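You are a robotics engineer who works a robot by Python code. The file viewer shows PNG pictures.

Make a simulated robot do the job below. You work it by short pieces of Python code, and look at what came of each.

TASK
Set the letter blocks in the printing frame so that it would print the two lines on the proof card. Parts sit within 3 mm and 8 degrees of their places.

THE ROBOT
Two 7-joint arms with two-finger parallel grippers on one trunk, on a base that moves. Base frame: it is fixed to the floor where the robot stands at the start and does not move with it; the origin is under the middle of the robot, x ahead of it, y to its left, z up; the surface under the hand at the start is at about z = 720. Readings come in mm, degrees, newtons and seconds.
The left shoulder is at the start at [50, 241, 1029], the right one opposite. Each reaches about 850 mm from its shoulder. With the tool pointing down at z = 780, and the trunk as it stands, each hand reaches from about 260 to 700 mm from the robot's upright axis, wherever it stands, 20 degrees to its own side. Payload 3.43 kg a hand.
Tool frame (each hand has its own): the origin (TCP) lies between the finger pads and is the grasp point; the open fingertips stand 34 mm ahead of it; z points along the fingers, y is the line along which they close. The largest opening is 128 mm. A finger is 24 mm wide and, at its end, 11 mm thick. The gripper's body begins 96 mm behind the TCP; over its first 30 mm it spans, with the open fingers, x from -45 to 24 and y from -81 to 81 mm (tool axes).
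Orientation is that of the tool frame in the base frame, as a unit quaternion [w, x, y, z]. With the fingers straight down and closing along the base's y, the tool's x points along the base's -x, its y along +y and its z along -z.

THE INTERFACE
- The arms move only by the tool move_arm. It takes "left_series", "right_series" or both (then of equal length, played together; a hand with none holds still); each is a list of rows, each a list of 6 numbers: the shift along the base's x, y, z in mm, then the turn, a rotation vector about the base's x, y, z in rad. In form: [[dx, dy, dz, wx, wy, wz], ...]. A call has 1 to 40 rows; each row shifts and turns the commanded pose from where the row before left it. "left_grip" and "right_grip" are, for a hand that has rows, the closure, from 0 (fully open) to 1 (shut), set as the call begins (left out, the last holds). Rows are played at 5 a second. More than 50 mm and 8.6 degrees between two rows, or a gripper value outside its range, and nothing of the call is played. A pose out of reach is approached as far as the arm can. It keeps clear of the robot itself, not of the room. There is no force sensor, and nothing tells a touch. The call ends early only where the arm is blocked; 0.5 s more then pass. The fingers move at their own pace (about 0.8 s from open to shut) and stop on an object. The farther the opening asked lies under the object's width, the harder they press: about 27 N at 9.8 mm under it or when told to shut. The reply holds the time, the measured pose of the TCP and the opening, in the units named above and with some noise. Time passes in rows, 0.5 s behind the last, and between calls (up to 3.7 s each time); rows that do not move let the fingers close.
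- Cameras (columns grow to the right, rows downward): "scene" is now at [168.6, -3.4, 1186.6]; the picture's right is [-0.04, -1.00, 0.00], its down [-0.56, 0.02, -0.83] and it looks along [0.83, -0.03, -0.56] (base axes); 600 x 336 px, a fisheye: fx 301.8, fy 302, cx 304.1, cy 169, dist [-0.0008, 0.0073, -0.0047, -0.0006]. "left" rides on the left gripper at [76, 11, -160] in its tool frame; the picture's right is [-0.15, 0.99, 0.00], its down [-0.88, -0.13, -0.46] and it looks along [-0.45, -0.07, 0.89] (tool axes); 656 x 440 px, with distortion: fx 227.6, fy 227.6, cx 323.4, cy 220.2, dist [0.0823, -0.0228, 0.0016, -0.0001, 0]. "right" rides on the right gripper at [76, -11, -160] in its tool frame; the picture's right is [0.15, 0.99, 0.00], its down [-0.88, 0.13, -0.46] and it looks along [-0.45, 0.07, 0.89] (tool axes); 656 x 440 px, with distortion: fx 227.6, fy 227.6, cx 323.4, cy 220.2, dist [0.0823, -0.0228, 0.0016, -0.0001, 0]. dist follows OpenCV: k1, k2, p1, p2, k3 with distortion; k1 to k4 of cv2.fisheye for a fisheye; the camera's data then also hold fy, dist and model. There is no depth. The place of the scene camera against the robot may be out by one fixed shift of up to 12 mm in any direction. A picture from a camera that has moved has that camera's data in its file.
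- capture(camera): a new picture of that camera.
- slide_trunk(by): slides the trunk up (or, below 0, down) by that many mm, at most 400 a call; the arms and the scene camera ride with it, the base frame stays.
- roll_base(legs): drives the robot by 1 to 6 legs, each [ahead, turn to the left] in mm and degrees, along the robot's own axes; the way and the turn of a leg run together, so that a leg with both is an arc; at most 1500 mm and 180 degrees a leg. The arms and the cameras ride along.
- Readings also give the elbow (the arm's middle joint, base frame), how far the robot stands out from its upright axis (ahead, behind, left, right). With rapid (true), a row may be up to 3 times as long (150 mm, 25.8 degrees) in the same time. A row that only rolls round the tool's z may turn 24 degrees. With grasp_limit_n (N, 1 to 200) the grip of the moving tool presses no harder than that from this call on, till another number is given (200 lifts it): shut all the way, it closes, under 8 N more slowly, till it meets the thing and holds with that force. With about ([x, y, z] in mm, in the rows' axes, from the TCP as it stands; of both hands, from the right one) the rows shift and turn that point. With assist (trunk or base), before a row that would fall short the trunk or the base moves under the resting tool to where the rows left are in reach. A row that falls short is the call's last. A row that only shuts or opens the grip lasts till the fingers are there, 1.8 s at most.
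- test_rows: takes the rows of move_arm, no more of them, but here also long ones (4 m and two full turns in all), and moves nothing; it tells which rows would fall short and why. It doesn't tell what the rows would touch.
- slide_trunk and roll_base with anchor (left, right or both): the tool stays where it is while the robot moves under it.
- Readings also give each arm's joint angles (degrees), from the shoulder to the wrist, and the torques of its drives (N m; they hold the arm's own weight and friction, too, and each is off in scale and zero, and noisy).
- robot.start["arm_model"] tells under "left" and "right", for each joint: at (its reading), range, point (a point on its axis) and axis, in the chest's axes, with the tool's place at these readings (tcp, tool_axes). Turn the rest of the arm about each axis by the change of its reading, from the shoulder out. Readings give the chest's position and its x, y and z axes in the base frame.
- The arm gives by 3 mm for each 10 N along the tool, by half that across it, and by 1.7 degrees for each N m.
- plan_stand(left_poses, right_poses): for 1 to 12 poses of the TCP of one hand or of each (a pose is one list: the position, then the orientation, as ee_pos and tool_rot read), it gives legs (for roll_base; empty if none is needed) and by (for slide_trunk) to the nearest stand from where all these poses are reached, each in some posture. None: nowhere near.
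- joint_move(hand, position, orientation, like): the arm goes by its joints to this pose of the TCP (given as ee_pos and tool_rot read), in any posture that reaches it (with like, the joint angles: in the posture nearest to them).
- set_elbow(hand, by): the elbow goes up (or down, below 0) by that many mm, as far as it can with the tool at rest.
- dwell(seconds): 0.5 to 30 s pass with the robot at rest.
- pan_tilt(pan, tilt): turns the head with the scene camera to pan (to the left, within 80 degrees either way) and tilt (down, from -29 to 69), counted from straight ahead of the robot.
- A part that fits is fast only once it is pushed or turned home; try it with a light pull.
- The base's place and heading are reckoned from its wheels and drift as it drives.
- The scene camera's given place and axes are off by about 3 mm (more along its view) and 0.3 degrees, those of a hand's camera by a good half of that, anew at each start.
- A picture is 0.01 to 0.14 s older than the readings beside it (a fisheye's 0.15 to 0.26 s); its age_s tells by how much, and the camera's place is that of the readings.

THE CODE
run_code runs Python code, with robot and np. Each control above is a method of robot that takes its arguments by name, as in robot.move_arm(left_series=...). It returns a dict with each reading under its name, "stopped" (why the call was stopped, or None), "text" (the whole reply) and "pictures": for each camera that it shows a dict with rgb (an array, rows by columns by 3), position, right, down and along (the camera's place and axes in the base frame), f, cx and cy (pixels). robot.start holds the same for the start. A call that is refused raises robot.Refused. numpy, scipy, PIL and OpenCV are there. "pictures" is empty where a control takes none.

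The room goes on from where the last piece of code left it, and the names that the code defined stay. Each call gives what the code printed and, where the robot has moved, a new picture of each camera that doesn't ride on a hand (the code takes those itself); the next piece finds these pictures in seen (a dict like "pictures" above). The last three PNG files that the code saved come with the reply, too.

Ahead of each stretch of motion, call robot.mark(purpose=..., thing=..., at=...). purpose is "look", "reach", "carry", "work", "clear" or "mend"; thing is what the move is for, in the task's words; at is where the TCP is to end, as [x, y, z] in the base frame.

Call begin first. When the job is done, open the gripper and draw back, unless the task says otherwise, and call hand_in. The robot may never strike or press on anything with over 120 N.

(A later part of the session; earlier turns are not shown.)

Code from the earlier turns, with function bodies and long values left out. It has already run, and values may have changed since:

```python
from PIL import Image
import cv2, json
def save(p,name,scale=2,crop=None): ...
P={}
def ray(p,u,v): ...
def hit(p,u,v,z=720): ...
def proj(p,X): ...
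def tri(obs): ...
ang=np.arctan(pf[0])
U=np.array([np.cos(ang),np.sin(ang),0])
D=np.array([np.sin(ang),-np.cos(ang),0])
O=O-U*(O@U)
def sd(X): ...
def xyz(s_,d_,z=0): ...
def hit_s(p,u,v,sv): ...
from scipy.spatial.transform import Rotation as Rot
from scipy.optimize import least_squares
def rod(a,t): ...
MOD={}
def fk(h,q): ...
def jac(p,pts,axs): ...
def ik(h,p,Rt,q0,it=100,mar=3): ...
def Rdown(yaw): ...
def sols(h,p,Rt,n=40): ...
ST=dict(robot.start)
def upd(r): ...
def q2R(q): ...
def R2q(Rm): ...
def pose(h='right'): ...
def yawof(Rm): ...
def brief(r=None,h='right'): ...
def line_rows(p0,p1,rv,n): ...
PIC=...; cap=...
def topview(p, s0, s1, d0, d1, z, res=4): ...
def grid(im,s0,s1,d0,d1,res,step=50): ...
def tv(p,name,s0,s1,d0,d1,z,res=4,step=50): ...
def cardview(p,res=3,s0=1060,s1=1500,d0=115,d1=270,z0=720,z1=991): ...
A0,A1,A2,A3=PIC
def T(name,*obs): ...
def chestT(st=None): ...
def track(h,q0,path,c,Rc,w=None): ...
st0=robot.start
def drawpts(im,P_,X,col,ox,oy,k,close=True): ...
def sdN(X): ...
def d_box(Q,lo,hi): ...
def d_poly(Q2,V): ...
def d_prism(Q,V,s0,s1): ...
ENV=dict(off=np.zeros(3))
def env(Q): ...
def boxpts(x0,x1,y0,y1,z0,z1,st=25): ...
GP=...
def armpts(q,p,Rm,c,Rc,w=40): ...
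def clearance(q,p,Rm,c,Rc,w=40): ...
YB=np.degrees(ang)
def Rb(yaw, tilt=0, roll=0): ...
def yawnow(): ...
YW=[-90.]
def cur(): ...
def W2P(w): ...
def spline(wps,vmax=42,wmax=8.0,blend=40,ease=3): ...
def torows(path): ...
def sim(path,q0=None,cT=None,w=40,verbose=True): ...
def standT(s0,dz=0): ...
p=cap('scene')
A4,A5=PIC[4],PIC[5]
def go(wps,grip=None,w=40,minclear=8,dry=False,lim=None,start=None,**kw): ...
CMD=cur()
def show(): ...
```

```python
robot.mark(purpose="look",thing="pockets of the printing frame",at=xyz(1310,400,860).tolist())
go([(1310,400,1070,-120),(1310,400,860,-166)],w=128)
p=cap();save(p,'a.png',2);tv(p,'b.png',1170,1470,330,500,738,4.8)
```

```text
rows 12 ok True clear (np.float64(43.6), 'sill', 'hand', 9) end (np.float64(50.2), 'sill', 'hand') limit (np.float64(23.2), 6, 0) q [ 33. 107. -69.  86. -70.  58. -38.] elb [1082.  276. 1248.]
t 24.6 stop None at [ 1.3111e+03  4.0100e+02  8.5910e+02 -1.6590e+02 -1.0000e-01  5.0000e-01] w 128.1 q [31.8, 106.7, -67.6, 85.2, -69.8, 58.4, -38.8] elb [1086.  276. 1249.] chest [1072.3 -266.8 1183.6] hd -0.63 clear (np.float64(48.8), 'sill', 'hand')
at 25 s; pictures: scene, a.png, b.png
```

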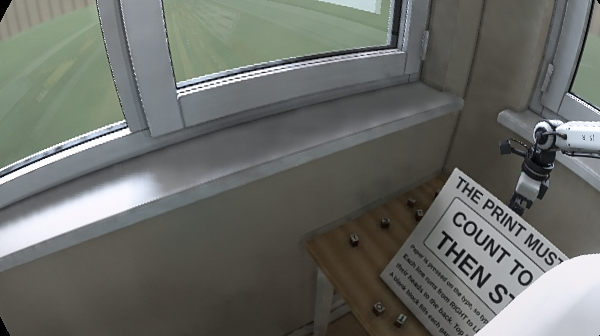

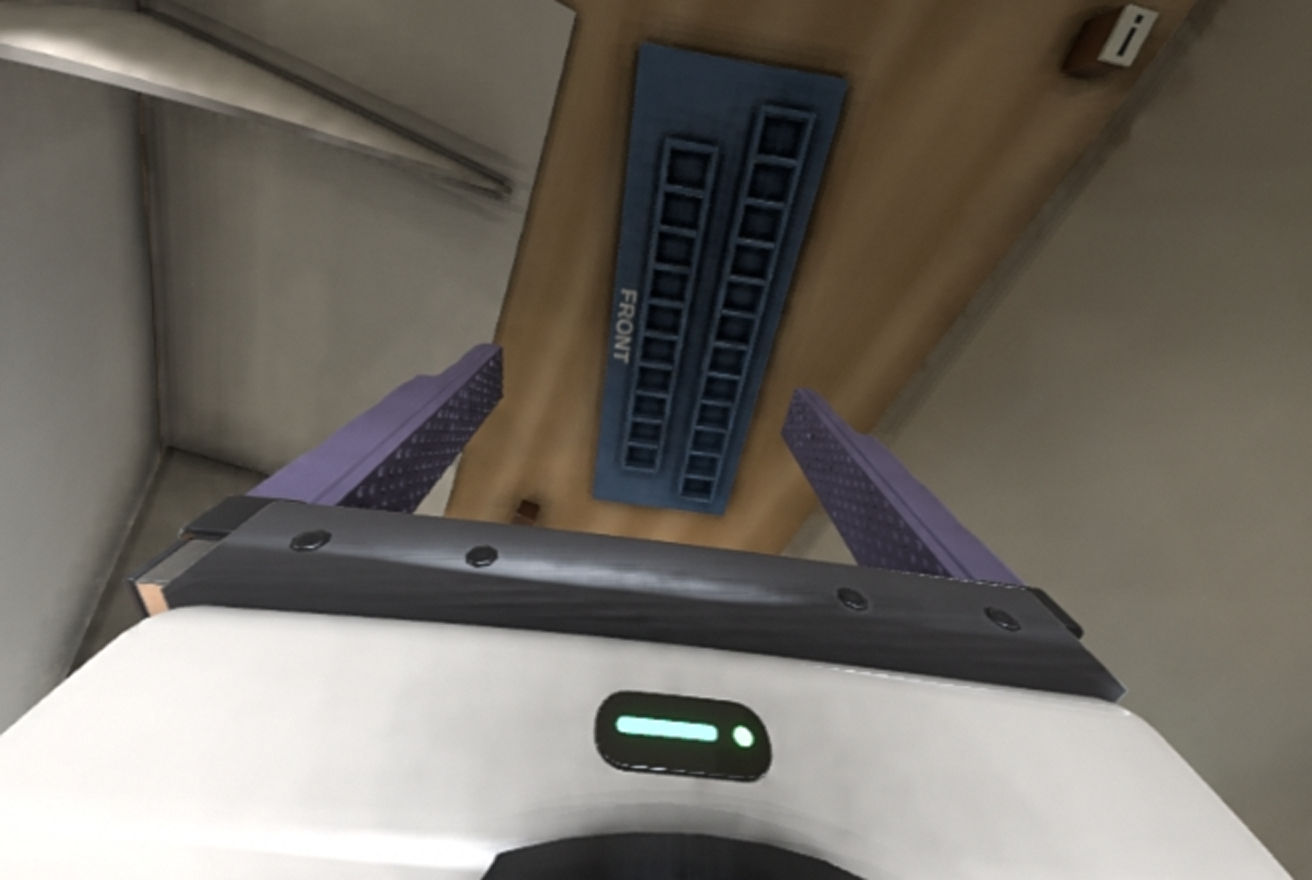

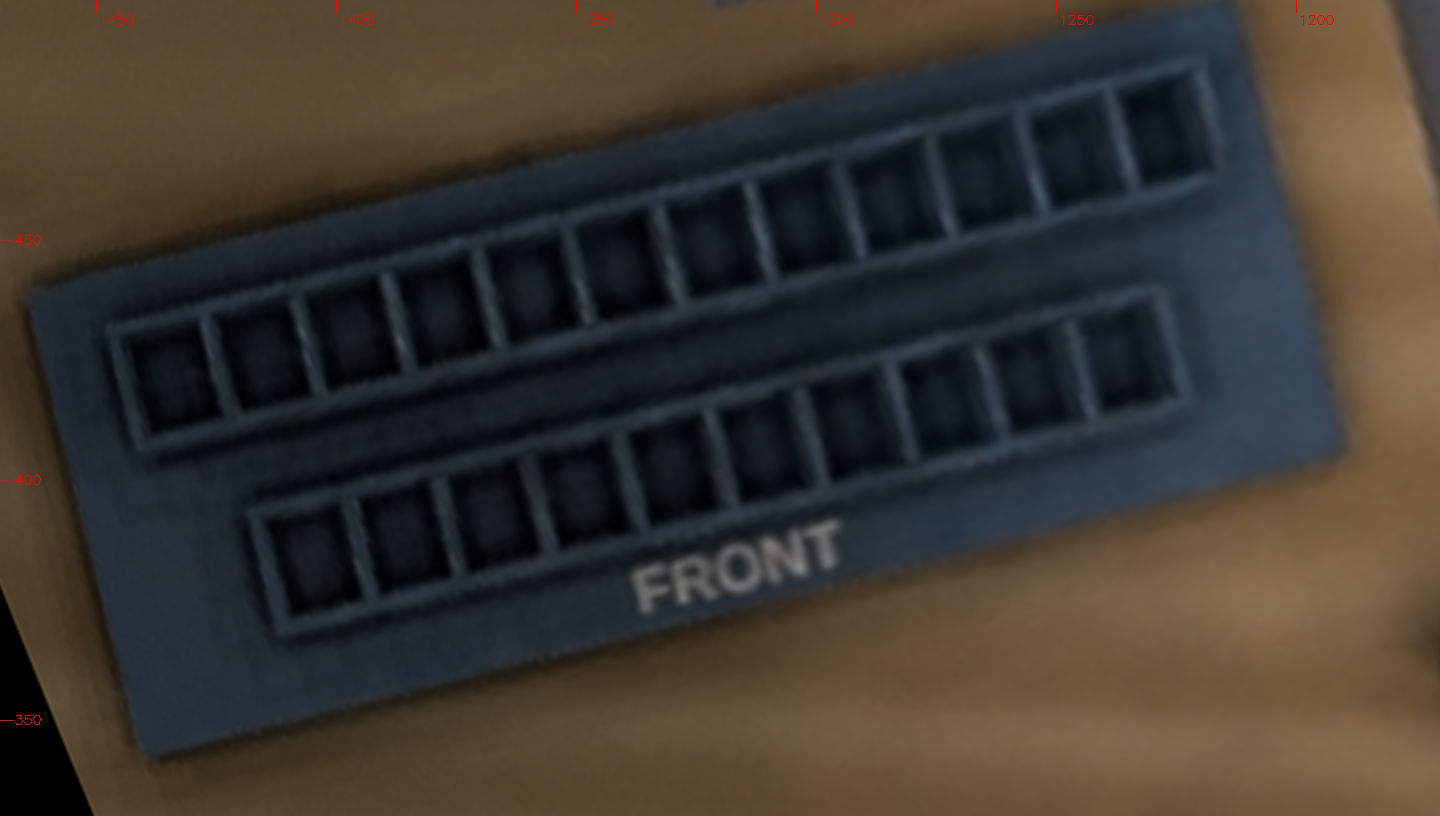

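```python
np.set_printoptions(suppress=True,linewidth=200)
def capavg(n=4,c='right'):
    ps=[robot.capture(camera=c)['pictures'][c] for _ in range(n)]
    p=dict(ps[-1]);p['rgb']=np.clip(np.mean([x['rgb'].astype(float) for x in ps],0)+.5,0,255).astype(np.uint8);p['f32']=np.mean([x['rgb'].astype(np.float32) for x in ps],0)
    for k in ['position','right','down','along']: p[k]=np.mean([x[k] for x in ps],0)
    p['id']=len(PIC);p['cam']=c;p['st']=dict(ST);PIC.append(p)
    return p,ps
A6,ps=capavg(6)
print([x['position'] for x in ps]);print(np.std([x['rgb'].astype(float) for x in ps],0).mean());print(ST['t'],robot.capture(camera='right')['text'])
def uvtv(p,x,y,s1,d1,z,res): return (p,*proj(p,xyz(s1-x/res,d1-y/res,z))[0])
for n,a,b in [('plate',(27,290),(557,423)),('plate',(1232,0),(1188,272)),('plate',(1350,450),(1241,513)),('plate',(148,758),(618,667)),
  ('rim',(103,322),(600,443)),('rim',(1208,55),(1160,302)),('rim',(1222,180),(1175,363)),('rim',(140,455),(615,503)),('rim',(247,510),(668,535)),('rim',(1168,283),(1137,417)),('rim',(1192,403),(1153,478)),('rim',(280,638),(688,600)),('FRONT',(735,568),(925,570))]:
    X,e=tri([uvtv(A6,*a,1470,500,738,4.8),uvtv(A4,*b,1680,600,749,2.5)]);print(n,sd(X).round(1),e)
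T('! top',(A6,1131,36,2),(A4,773,494,2))
def enh(im,lo=None,hi=None,g=0.7):
    im=im.astype(np.float32);lo=np.percentile(im,0.5) if lo is None else lo;hi=np.percentile(im,99) if hi is None else hi
    return (np.clip((im-lo)/(hi-lo),0,1)**g*255).astype(np.uint8)
def zoom(p,name,crop,k=8,g=0.8):
    im=p.get('f32',p['rgb'])[crop[1]:crop[3],crop[0]:crop[2]].astype(np.float32)
    Image.fromarray(enh(cv2.resize(im,None,fx=k,fy=k,interpolation=cv2.INTER_CUBIC),g=g)).save(name)
zoom(A6,'a.png',(300,10,440,140),9);zoom(A6,'b.png',(240,150,400,280),8)
```

```text
[array([1528.1,   30. , 1019.1]), array([1528.1,   30. , 1019.1]), array([1528.1,   30. , 1019.1]), array([1528.1,   30. , 1019.1]), array([1528.1,   30. , 1019.1]), array([1528.1,   30. , 1019.1])]
4.620765143775513
24.6 taken
plate [1470.3  446.   712. ] [array([-0.9,  1.9]), array([0.6, 0.1])]
plate [1196.9  512.1  710.5] [array([-0.2, -0.2]), array([-0. ,  0.1])]
plate [1174.7  407.5  716.1] [array([-0.6, -0.8]), array([-0.4,  0.6])]
plate [1442.5  340.   716.2] [array([-0.2,  1.5]), array([ 0.5, -0. ])]
rim [1455.1  441.3  701.2] [array([-0.7,  2.2]), array([ 0.8, -0. ])]
rim [1211.4  492.6  725.2] [array([-0.6, -0.5]), array([-0.2,  0.4])]
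rim [1204.3  468.5  719.3] [array([-0., -0.]), array([-0.,  0.])]
rim [1442.3  407.3  723.6] [array([-0.5,  1.9]), array([ 0.7, -0. ])]
rim [1420.3  395.6  718.1] [array([-0.1,  0.9]), array([ 0.3, -0.1])]
rim [1221.5  442.8  727.8] [array([-0.3, -0.4]), array([-0.2,  0.3])]
rim [1214.5  417.8  725.2] [array([-0.1, -0.2]), array([-0.1,  0.1])]
rim [1412.1  367.3  719.9] [array([-0.1,  1.7]), array([ 0.6, -0.1])]
FRONT [1310.6  382.7  711.7] [array([0.1, 0.1]), array([ 0.1, -0.1])]
! top [1484.6  496.7  815. ] [array([-4.1, -1.4]), array([-0.2,  1.1])]
at 25 s; pictures: a.png, b.png
```

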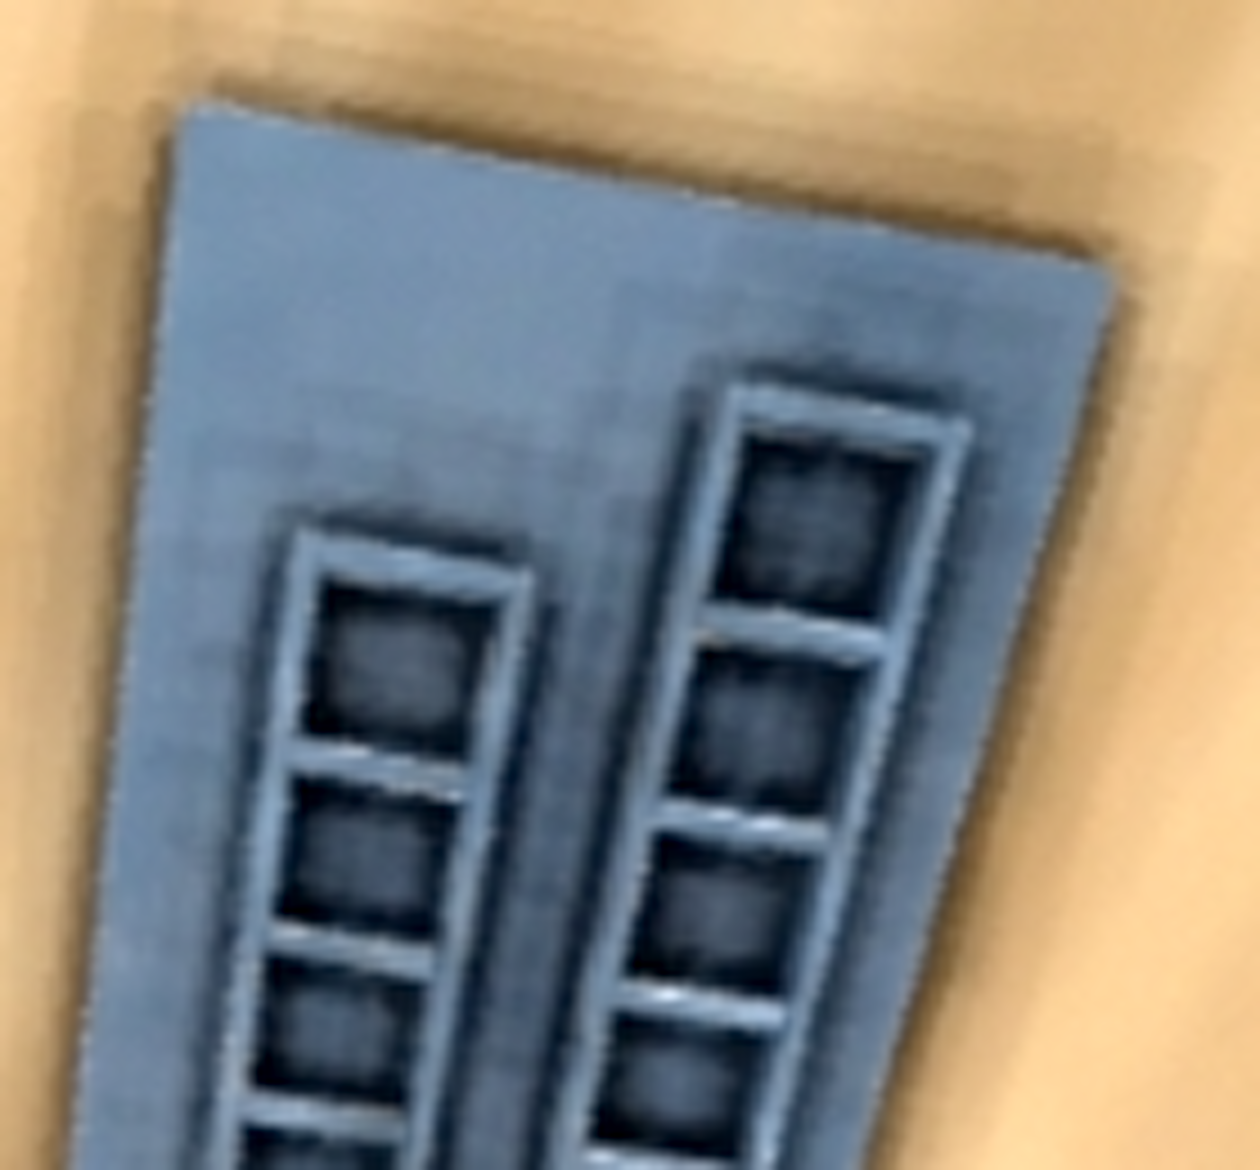

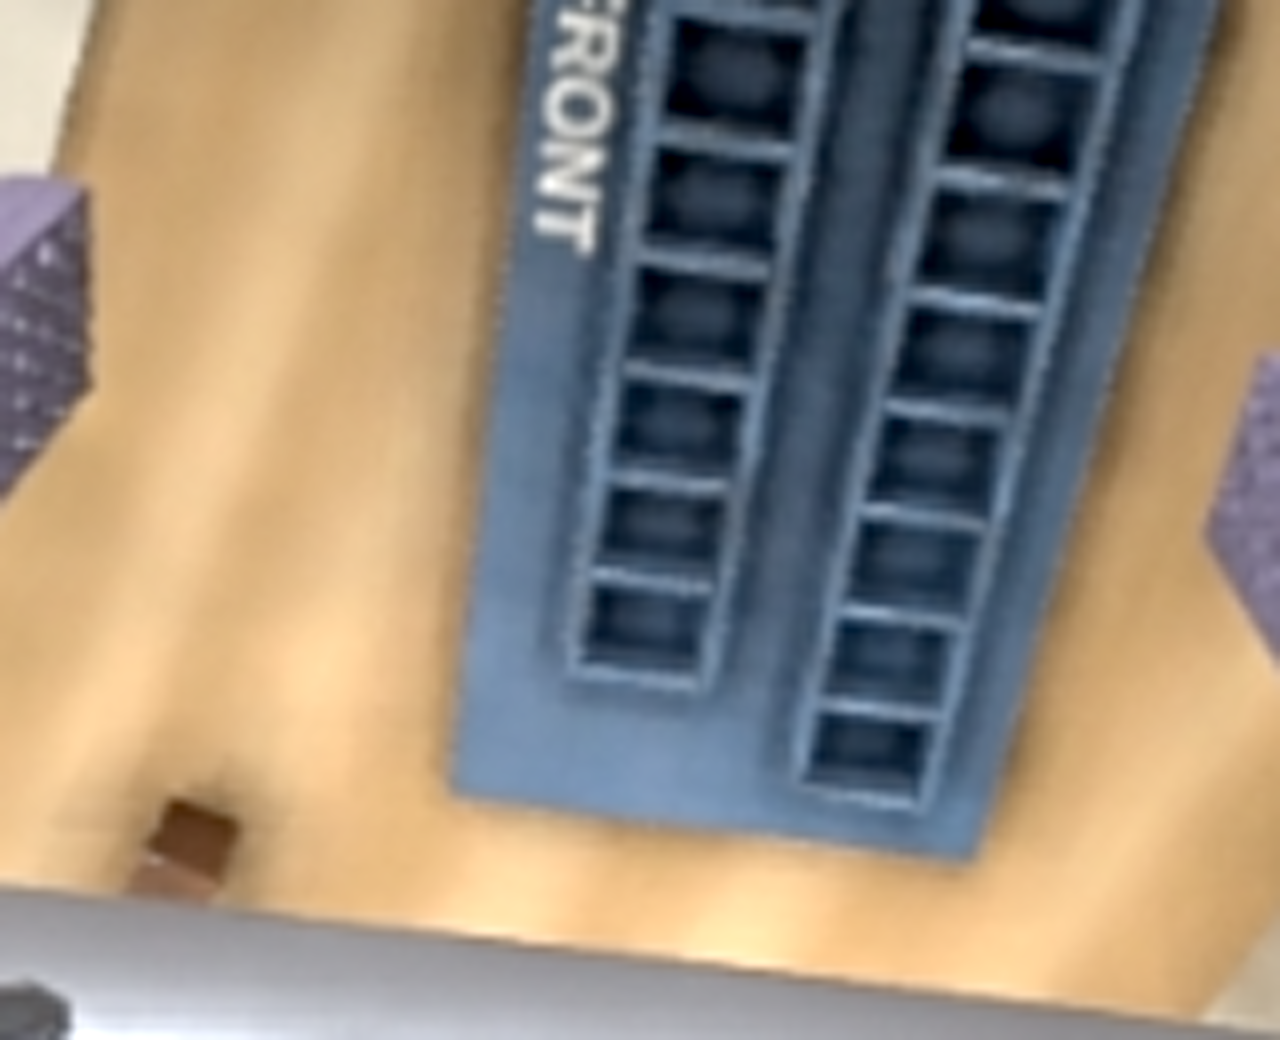

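```python
for z in [740,750]:
    print(z,'!',sd(hit(A6,1131/2,36/2,z)).round(1),sd(hit(A4,773/2,494/2,z)).round(1),sd(hit(A2,1009/2,524/2,z)).round(1))
def px(x,y,crop,k): return (crop[0]+(x+.5)/k-.5,crop[1]+(y+.5)/k-.5)
cor=[px(181,100,(300,10),9),px(1120,268,(300,10),9),px(975,863,(240,150),8),px(449,794,(240,150),8)]
C=np.array([sd(hit(A6,*c,726)) for c in cor]);print(C.round(1));print([np.linalg.norm(C[i]-C[(i+1)%4]).round(2) for i in range(4)],np.linalg.norm(C[0]-C[2]),np.linalg.norm(C[1]-C[3]))
for A,cs in [(A4,[(752,332),(752,416),(536,436),(519,357)]),(A2,[(1021,367),(1000,446),(776,464),(776,393)])]:
    C=np.array([sd(hit(A,c[0]/2-.25,c[1]/2-.25,726)) for c in cs]);print(C.round(1));print([np.linalg.norm(C[i]-C[(i+1)%4]).round(2) for i in range(4)])
for A in [A0,A2,A4,A6]:
    Rc_=np.stack([A['right'],A['down'],A['along']],1);pp=np.array(A['st']['right_ee_pos']);Rt=q2R(A['st']['right_tool_rot'])
    print((Rt.T@(A['position']-pp)).round(2),(Rt.T@Rc_).round(4).T.tolist(),A['age_s'])
for A in [A4,A6]: print(A['st']['chest position'],A['st']['chest axes'],A['st']['robot x, y, heading'])
print(robot.capture(camera='right').keys())
```

```text
740 ! [1522.6  546.9  740. ] [1515.7  540.3  740. ] [1516.  540.  740.]
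750 ! [1517.6  540.6  750. ] [1511.5  534.1  750. ] [1505.6  533.7  750. ]
[[1442.8  340.8  726. ]
 [1468.4  442.2  726. ]
 [1205.5  507.5  726. ]
 [1180.8  406.8  726. ]]
[np.float64(104.56), np.float64(270.85), np.float64(103.68), np.float64(270.13)] 289.91919362692477 289.74769059321744
[[1439.7  338.5  726. ]
 [1465.2  439.7  726. ]
 [1201.4  504.3  726. ]
 [1179.5  404.   726. ]]
[np.float64(104.39), np.float64(271.64), np.float64(102.63), np.float64(268.27)]
[[1437.4  338.7  726. ]
 [1463.2  437.3  726. ]
 [1201.3  499.7  726. ]
 [1175.7  403.6  726. ]]
[np.float64(101.98), np.float64(269.24), np.float64(99.42), np.float64(269.7)]
[  75.03  -10.9  -160.  ] [[0.1438, 0.9896, -0.0017], [-0.8805, 0.1272, -0.4566], [-0.4517, 0.0671, 0.8897]] 0.043
[  74.99  -11.16 -158.74] [[0.1466, 0.9892, -0.0001], [-0.8807, 0.1305, -0.4552], [-0.4503, 0.0669, 0.8903]] 0.038
[  77.96  -12.55 -159.38] [[0.1468, 0.9892, 0.0016], [-0.8794, 0.1312, -0.4578], [-0.453, 0.0657, 0.8891]] 0.05
[  76.63  -12.51 -159.97] [[0.1464, 0.9892, -0.0021], [-0.8801, 0.1292, -0.4568], [-0.4516, 0.0687, 0.8896]] 0.023
[966.3, 464.4, 1183.6] [[0.9011, 0.4336, -0.0002], [-0.4336, 0.9011, 0.0], [0.0002, 0.0001, 1.0]] [964.2, 466.5, 25.7]
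[966.6, 464.5, 1183.6] [[0.9011, 0.4336, 0.0], [-0.4336, 0.9011, 0.0001], [0.0, 0.0, 1.0]] [964.7, 466.7, 25.7]
dict_keys(['stopped', 'text', 'taken', 'pictures'])
at 25 s; pictures: none, as the robot has not moved
```

```python
print(ST['right_tool_rot'])
R0=q2R(st0['right_tool_rot']);Pr=P['right']
MT=R0.T@(Pr['position']-np.array(st0['right_ee_pos']));MR=R0.T@np.stack([Pr['right'],Pr['down'],Pr['along']],1)
def orth(M): u,_,vt=np.linalg.svd(M);return u@vt
MR=orth(MR);print(MT)
def toolof(p):
    Rc_=orth(np.stack([p['right'],p['down'],p['along']],1));Rt=Rc_@MR.T
    return p['position']-Rt@MT,Rt
def sync(p):
    t,Rt=toolof(p);ST['right_ee_pos']=t.tolist();ST['right_tool_rot']=R2q(Rt)
sync(A6);print(cur(),CMD)
robot.mark(purpose="reach",thing="blank block",at=xyz(1150,359,772).tolist())
go([(1230,400,835,-215),(1150,359,815,-266)],grip=38,start=CMD.copy())
```

```text
[-0.004, 0.938, 0.345, -0.002]
[  76.7  -11.2 -160.3]
[1310.59753039  400.15307753  858.90603029 -165.94085803   -0.13308453    0.39015624] [1310.  400.  860. -166.    0.    0.]
rows 15 ok True clear (np.float64(50.2), 'sill', 'hand', 0) end (np.float64(54.0), 'card', 'wrist') limit (np.float64(25.7), 2, 15) q [ 20. 121. -92. 104. -48.  24.  39.] elb [1067.  250. 1318.]
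t 28.1 stop None at [1150.4  356.2  814.2 -265.9   -0.2    0. ] w 38.2 q [20.5, 121.3, -92.6, 104.3, -49.0, 24.6, 40.3] elb [1069.  250. 1317.] chest [1071.3 -266.5 1182.3] hd -0.63 clear (np.float64(51.7), 'card', 'wrist')
at 28 s; pictures: scene
```

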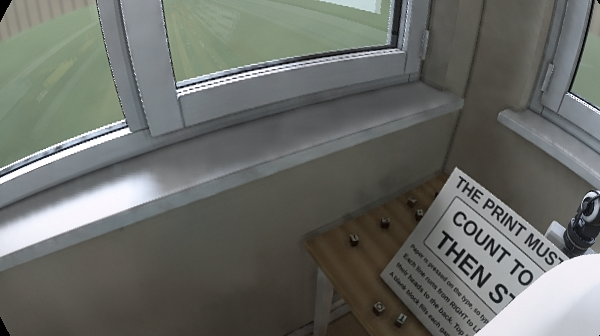

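```python
A7,_=capavg(6);sync(A7);print(cur(),CMD)
save(A7,'a.png',2);zoom(A7,'b.png',(260,120,400,250),9);tv(A7,'c.png',1000,1330,310,520,745,4.3)
```

```text
[1151.10349094  355.44590264  813.64190749 -265.93797443   -0.18554282    0.03758543] [1150.  359.  815. -266.    0.    0.]
at 28 s; pictures: a.png, b.png, c.png
```

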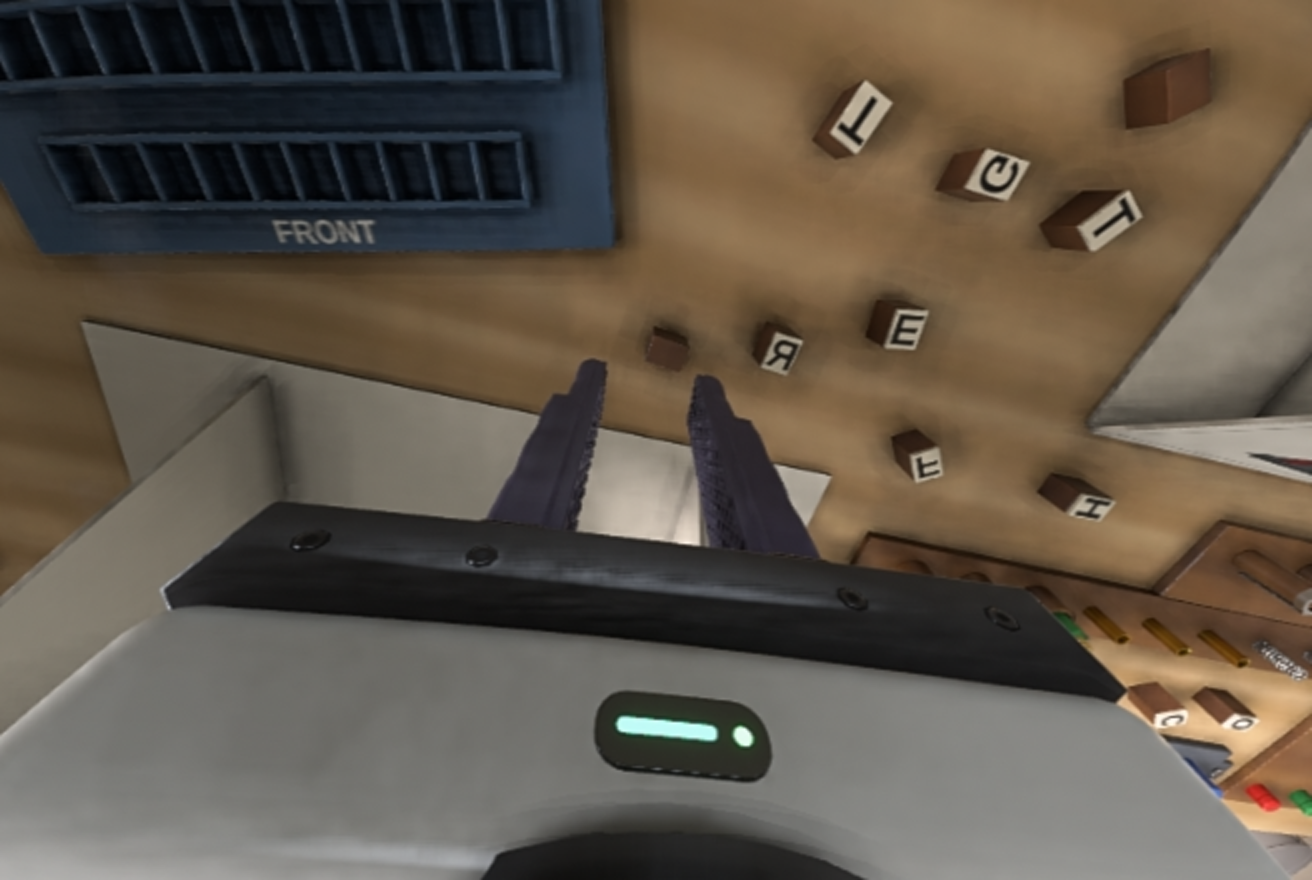

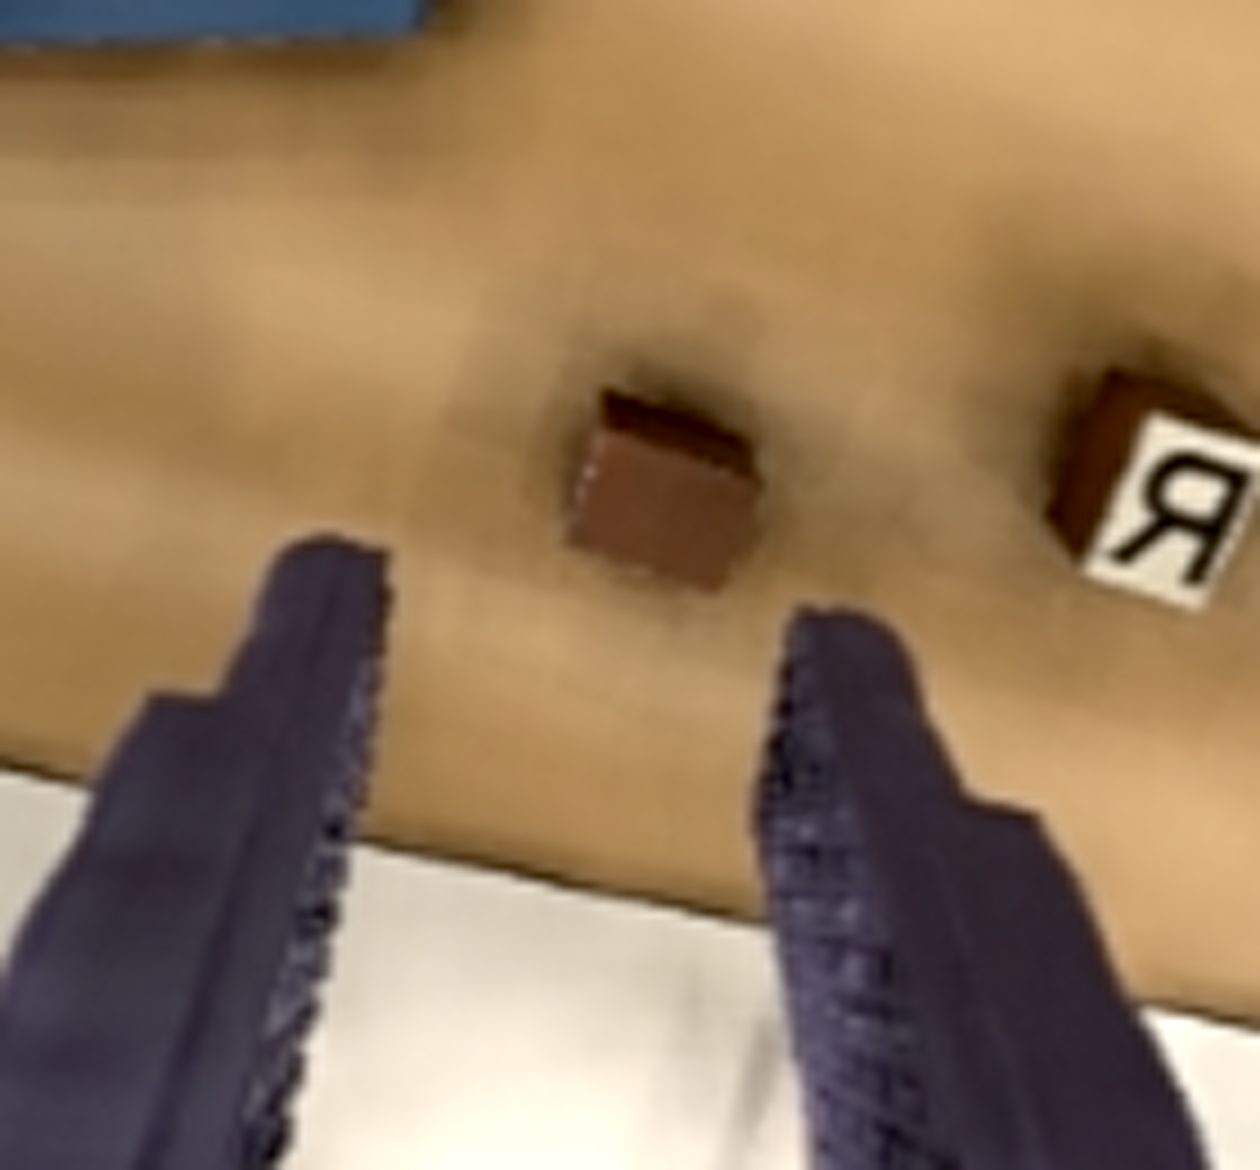

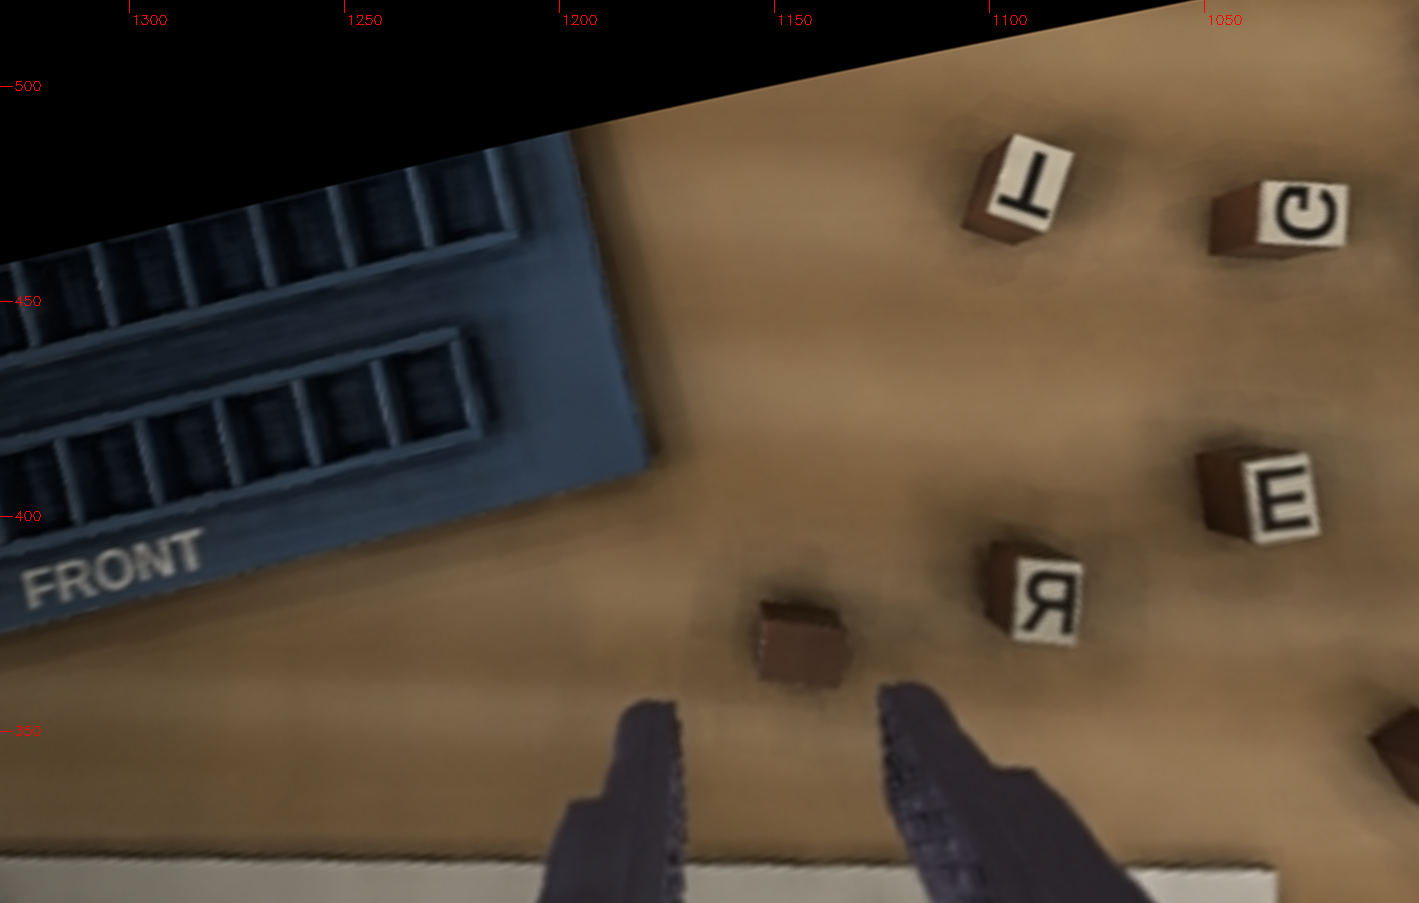

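```python
def zoomo(p,crop,k,segs=[],pts=[],g=0.8):
    im=p.get('f32',p['rgb'])[crop[1]:crop[3],crop[0]:crop[2]].astype(np.float32)
    im=enh(cv2.resize(im,None,fx=k,fy=k,interpolation=cv2.INTER_CUBIC),g=g).copy()
    for X,col in segs:
        uv=(proj(p,X)-crop[:2]+.5)*k-.5
        cv2.polylines(im,[np.round(uv*16).astype(np.int32)],False,col,1,cv2.LINE_AA,4)
    for uv,col in pts:
        uv=(np.array(uv)-crop[:2]+.5)*k-.5;cv2.circle(im,tuple(np.round(uv*16).astype(int).tolist()),32,col,-1,cv2.LINE_AA,4)
    return im
def fingsegs(p,w):
    t,Rt=toolof(p);out=[]
    for sg in (-1,1):
        y=sg*w/2
        out.append((t+np.array([(12,y,-40),(12,y,34),(-12,y,34),(-12,y,-40)])@Rt.T,(0,255,0)))
        out.append((t+np.array([(12,y,34),(12,y+sg*11,34),(12,y+sg*11,0)])@Rt.T,(255,255,0)))
    return out
Image.fromarray(zoomo(A7,(270,165,390,265),11,fingsegs(A7,38.2),g=0.6)).save('a.png')
Image.fromarray(np.hstack([zoomo(A6,(200,160,265,240),11,fingsegs(A6,128.1),g=0.6),zoomo(A6,(380,180,445,260),11,fingsegs(A6,128.1),g=0.6)])).save('b.png')
Image.fromarray(np.hstack([zoomo(P['right'],(200,160,265,240),11,fingsegs(P['right'],128.1),g=0.6),zoomo(P['right'],(380,180,445,260),11,fingsegs(P['right'],128.1),g=0.6)])).save('c.png')
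```

```text
at 28 s; pictures: a.png, b.png, c.png
```

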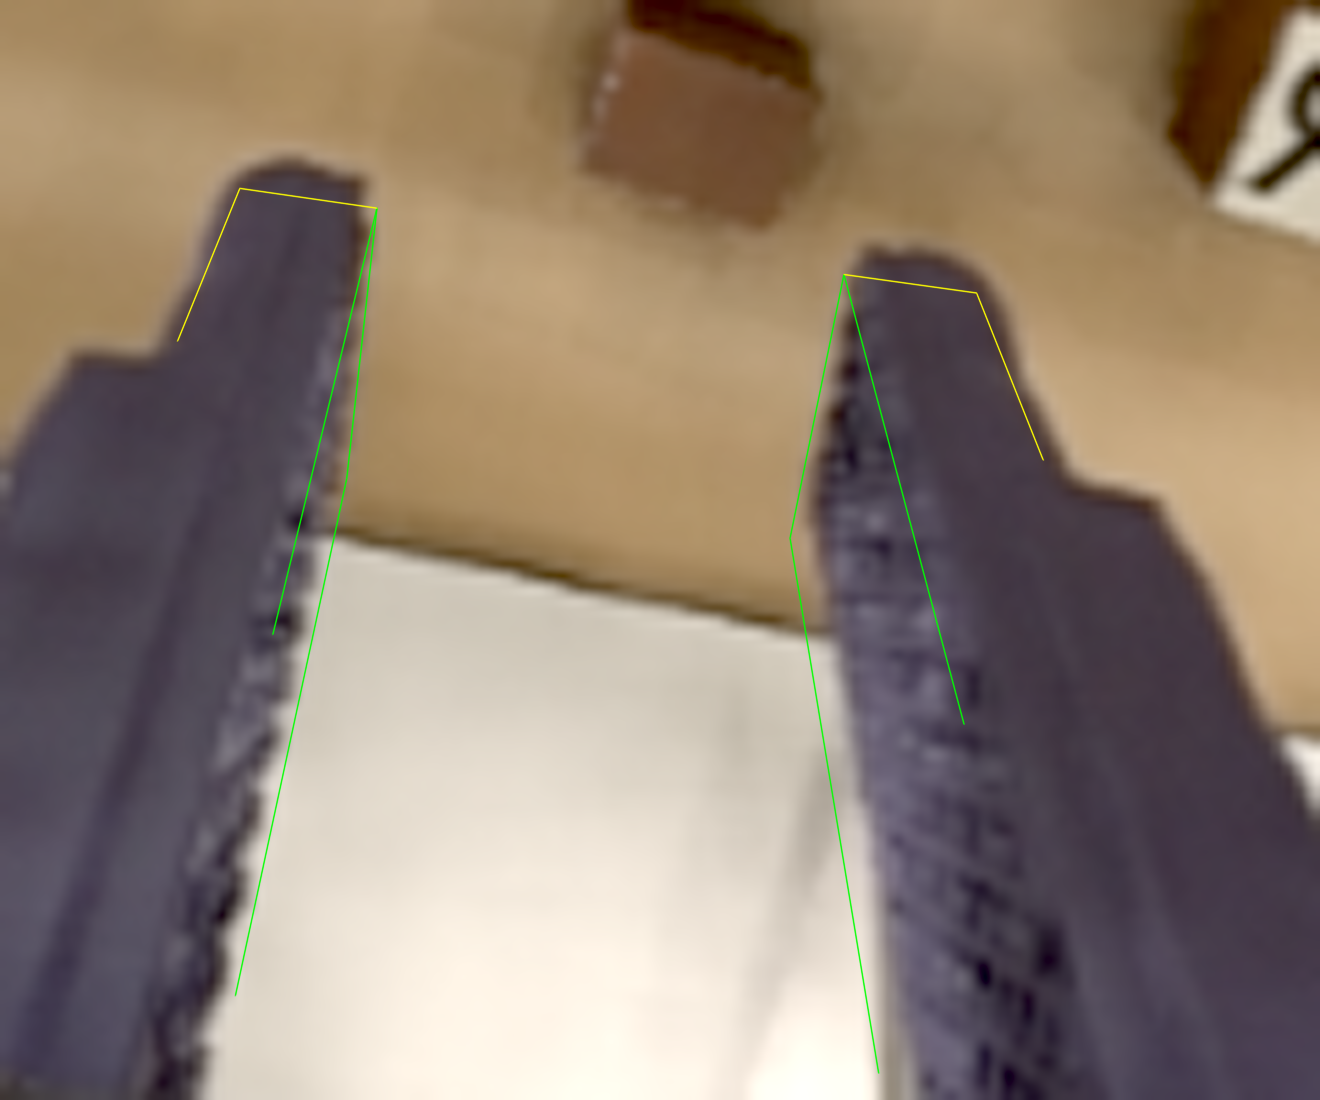

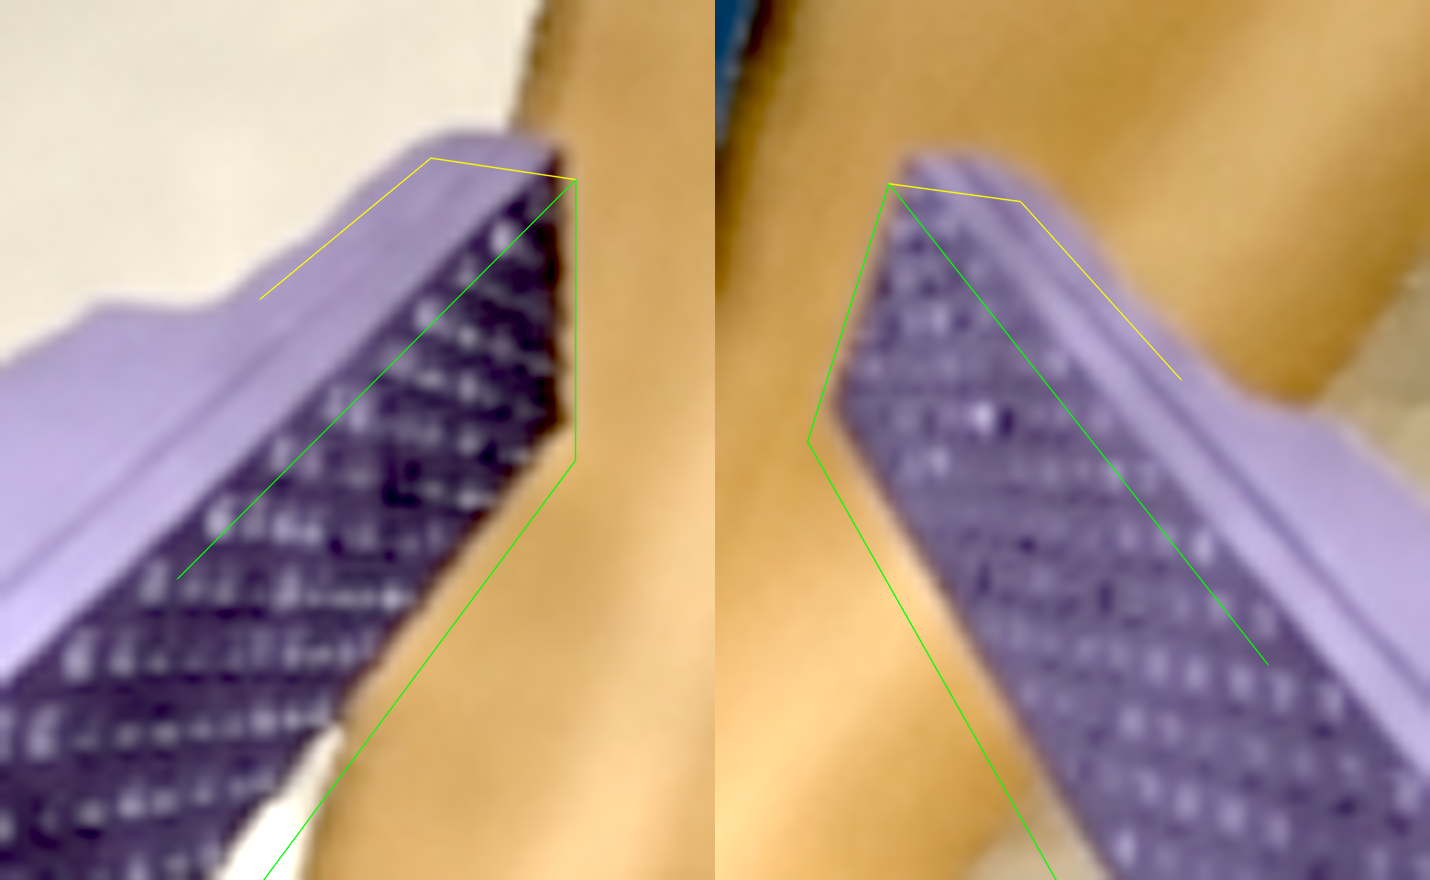

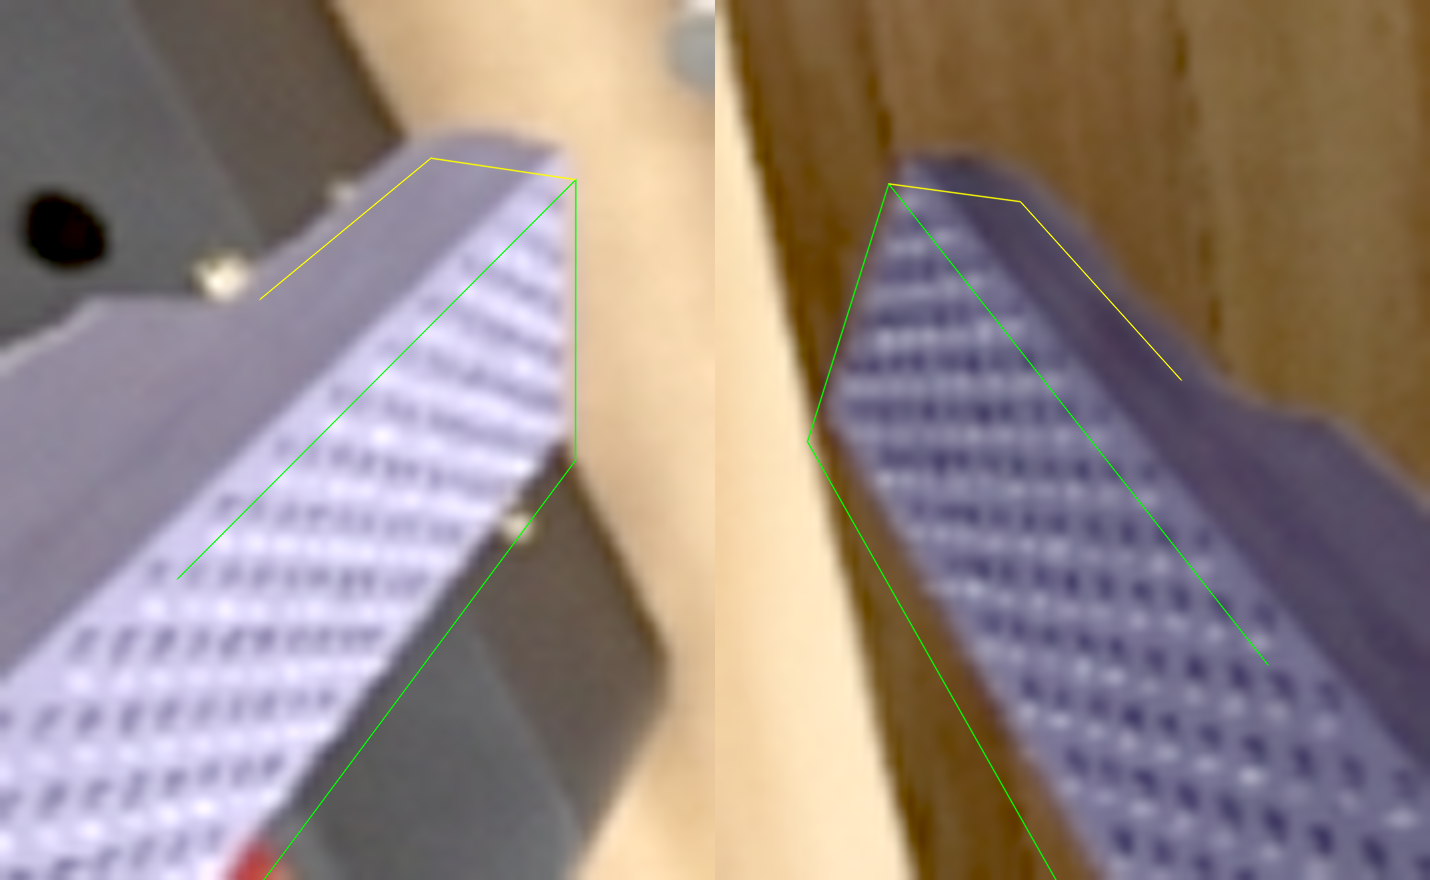

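```python
from scipy.ndimage import map_coordinates, gaussian_filter1d
CAL=np.zeros(6)
def calp(p,cal=None):
    cal=CAL if cal is None else cal
    if 'tool' not in p: p['tool']=toolof(p)
    t,Rt=p['tool'];Rc_=Rt@Rot.from_rotvec(np.radians(cal[3:])).as_matrix()@MR
    q=dict(p);q['position']=t+Rt@(MT+cal[:3]);q['right'],q['down'],q['along']=Rc_.T;return q
def rays(p,uv):
    K=np.array([[p['f'],0,p['cx']],[0,p.get('fy',p['f']),p['cy']],[0,0,1.]])
    n=cv2.undistortPointsIter(np.array(uv,np.float64).reshape(-1,1,2),K,np.array(p['dist'],float),None,None,(3,50,1e-9))[:,0]
    return n[:,:1]*p['right']+n[:,1:]*p['down']+p['along']
def hits(p,uv,z):
    d=rays(p,uv);return p['position']+d*((z-p['position'][2])/d[:,2])[:,None]
def f2w(F,a,b,z):
    a,b,z=np.broadcast_arrays(np.asarray(a,float),np.asarray(b,float),np.asarray(z,float));th=np.radians(F[2])
    s_=F[0]+a*np.cos(th)+b*np.sin(th);d_=F[1]-a*np.sin(th)+b*np.cos(th)
    X=O+s_[...,None]*U+d_[...,None]*D;X[...,2]=z;return X
def w2f(F,X):
    Q=sdN(X);th=np.radians(F[2]);ds=Q[:,0]-F[0];dd=Q[:,1]-F[1]
    return np.stack([ds*np.cos(th)-dd*np.sin(th),ds*np.sin(th)+dd*np.cos(th),Q[:,2]],1)
def samp(img,uv): return map_coordinates(img,[uv[...,1],uv[...,0]],order=3,mode='nearest',prefilter=False)
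from scipy.ndimage import spline_filter
def chans(p):
    if 'ch' not in p:
        im=p.get('f32',p['rgb']).astype(np.float64)
        p['ch']=dict(b=spline_filter(im[...,2]*.5+im[...,1]*.5),r=spline_filter(im[...,0]),lum=spline_filter(im.mean(2)),rgb=[spline_filter(im[...,i]) for i in range(3)])
    return p['ch']
# G: zr, zp, pitch, bB, bF, hb, La, Lb
G=np.array([734,726,19.6,24.,-22.,11.8,135,52])
def feats(G):
    zr,zp,pt,bB,bF,hb,La,Lb=G;out=[]
    for ri,(n,bc) in enumerate([(12,bB),(10,bF)]):
        for i in range(n+1):
            for db in (-4.5,4.5): out.append(('ridge',0,(i-n/2)*pt,bc+db,zr,ri,i,db))
        for i in range(n):
            for sg in (-1,1): out.append(('ridge',1,(i+.5-n/2)*pt,bc+sg*hb,zr,ri,i,sg))
    for a in np.linspace(-120,120,13):
        for sg in (-1,1): out.append(('edge',1,a,sg*Lb,zp,2,0,sg))
    for b in np.linspace(-42,42,8):
        for sg in (-1,1): out.append(('edge',0,sg*La,b,zp,2,0,sg))
    return out
def fingermask(p,w):
    m=np.zeros((440,656),np.uint8);t,Rt=p['tool'];q=calp(p)
    for sg in (-1,1):
        for X in [boxpts(-14,14,sg*(w/2-1),sg*(w/2+14),-10,36,500),boxpts(-16,16,sg*(w/2-1),sg*(w/2+24),-96,4,500)]:
            cv2.fillConvexPoly(m,cv2.convexHull(proj(q,t+X@Rt.T).astype(np.int32)),1)
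    cv2.fillConvexPoly(m,np.array([(0,232),(656,303),(656,440),(0,440)]),1)
    m[:3]=1;m[:,:3]=1;m[:,-3:]=1
    return cv2.dilate(m,np.ones((5,5),np.uint8))
def detect(p,F,G,rng_=3.0,mask=None):
    q=calp(p);ch=chans(p);obs=[]
    if mask is None: mask=fingermask(p,p['st']['right_gripper_width'])
    tt=np.arange(-rng_-2,rng_+2.01,0.2);ll=np.linspace(-3,3,7)
    for k,(kind,ax,a,b,z,ri,i,sg) in enumerate(feats(G)):
        T_,L_=np.meshgrid(tt,ll);X=f2w(F,a+(T_ if ax==0 else L_),b+(L_ if ax==0 else T_),z)
        uv=proj(q,X.reshape(-1,3))
        if uv.min()<1 or uv[:,0].max()>654 or uv[:,1].max()>438: continue
        if mask[uv[:,1].astype(int),uv[:,0].astype(int)].any(): continue
        if kind=='ridge':
            pr=samp(ch['b'],uv).reshape(T_.shape).mean(0);sc=-gaussian_filter1d(pr,5,order=2,mode='nearest')
        else:
            cam=w2f(F,q['position'])[0]
            if sg*(cam[ax]-(a if ax==0 else b))>-3: continue
            pr=samp(ch['b'],uv).reshape(T_.shape).mean(0)-samp(ch['r'],uv).reshape(T_.shape).mean(0);sc=-sg*gaussian_filter1d(pr,2,order=1,mode='nearest')
        j=10+sc[10:-10].argmax()
        if j in(10,len(sc)-11): continue
        dj=0.5*(sc[j-1]-sc[j+1])/(sc[j-1]-2*sc[j]+sc[j+1]);off=tt[j]+0.2*dj
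        obs.append((k,*proj(q,f2w(F,a+(off if ax==0 else 0),b+(0 if ax==0 else off),z).reshape(1,3))[0]))
    return np.array(obs)
def fres(p,obs,F,G,cal=None):
    fs=feats(G);q=calp(p,cal);ks=obs[:,0].astype(int)
    ax=np.array([fs[k][1] for k in ks]);ab=np.array([fs[k][2:5] for k in ks])
    Q=w2f(F,hits(q,obs[:,1:],ab[:,2]));return np.where(ax==0,Q[:,0]-ab[:,0],Q[:,1]-ab[:,1])
def fitF(p,F,G,rngs=(5,2.5,2),mask=None,verbose=True):
    F=np.array(F,float)
    for r_ in rngs:
        obs=detect(p,F,G,r_,mask);so=least_squares(lambda x:fres(p,obs,x,G),F,loss='soft_l1',f_scale=0.25);F=so.x
    if verbose: print('frame',F.round(2),'n',len(obs),'med res',np.median(abs(so.fun)).round(2))
    return F,obs
def framesegs(F,G,inner=True):
    zr,zp,pt,bB,bF,hb,La,Lb=G;out=[]
    for n,bc in [(12,bB),(10,bF)]:
        for i in range(n+1): out.append((f2w(F,(i-n/2)*pt,np.linspace(bc-hb,bc+hb,3),zr),(255,0,0)))
        for sg in(-1,1): out.append((f2w(F,np.linspace(-n/2*pt,n/2*pt,20),bc+sg*hb,zr),(255,0,0)))
    for sg in(-1,1):
        out.append((f2w(F,np.linspace(-La,La,20),sg*Lb,zp),(0,255,0)));out.append((f2w(F,sg*La,np.linspace(-Lb,Lb,10),zp),(0,255,0)))
    return out
CAL=np.array([-2.2,0,0,0,0,0.])
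A4['st']['right_gripper_width']=128
F0=np.array([1323,425,13.9])
Fs=[fitF(A,F0,G) for A in (A4,A6,A7)]
Image.fromarray(zoomo(calp(A6),(270,10,440,270),4.5,framesegs(Fs[1][0],G),[(o[1:],(255,255,0)) for o in Fs[1][1]])).save('a.png')
Image.fromarray(zoomo(calp(A7),(0,0,330,140),4.3,framesegs(Fs[2][0],G),[(o[1:],(255,255,0)) for o in Fs[2][1]])).save('b.png')
```

```text
frame [1320.95  424.81   14.  ] n 115 med res 0.46
frame [1322.    425.47   13.94] n 130 med res 0.57
frame [1326.01  424.33   14.06] n 76 med res 0.6
at 28 s; pictures: a.png, b.png
```

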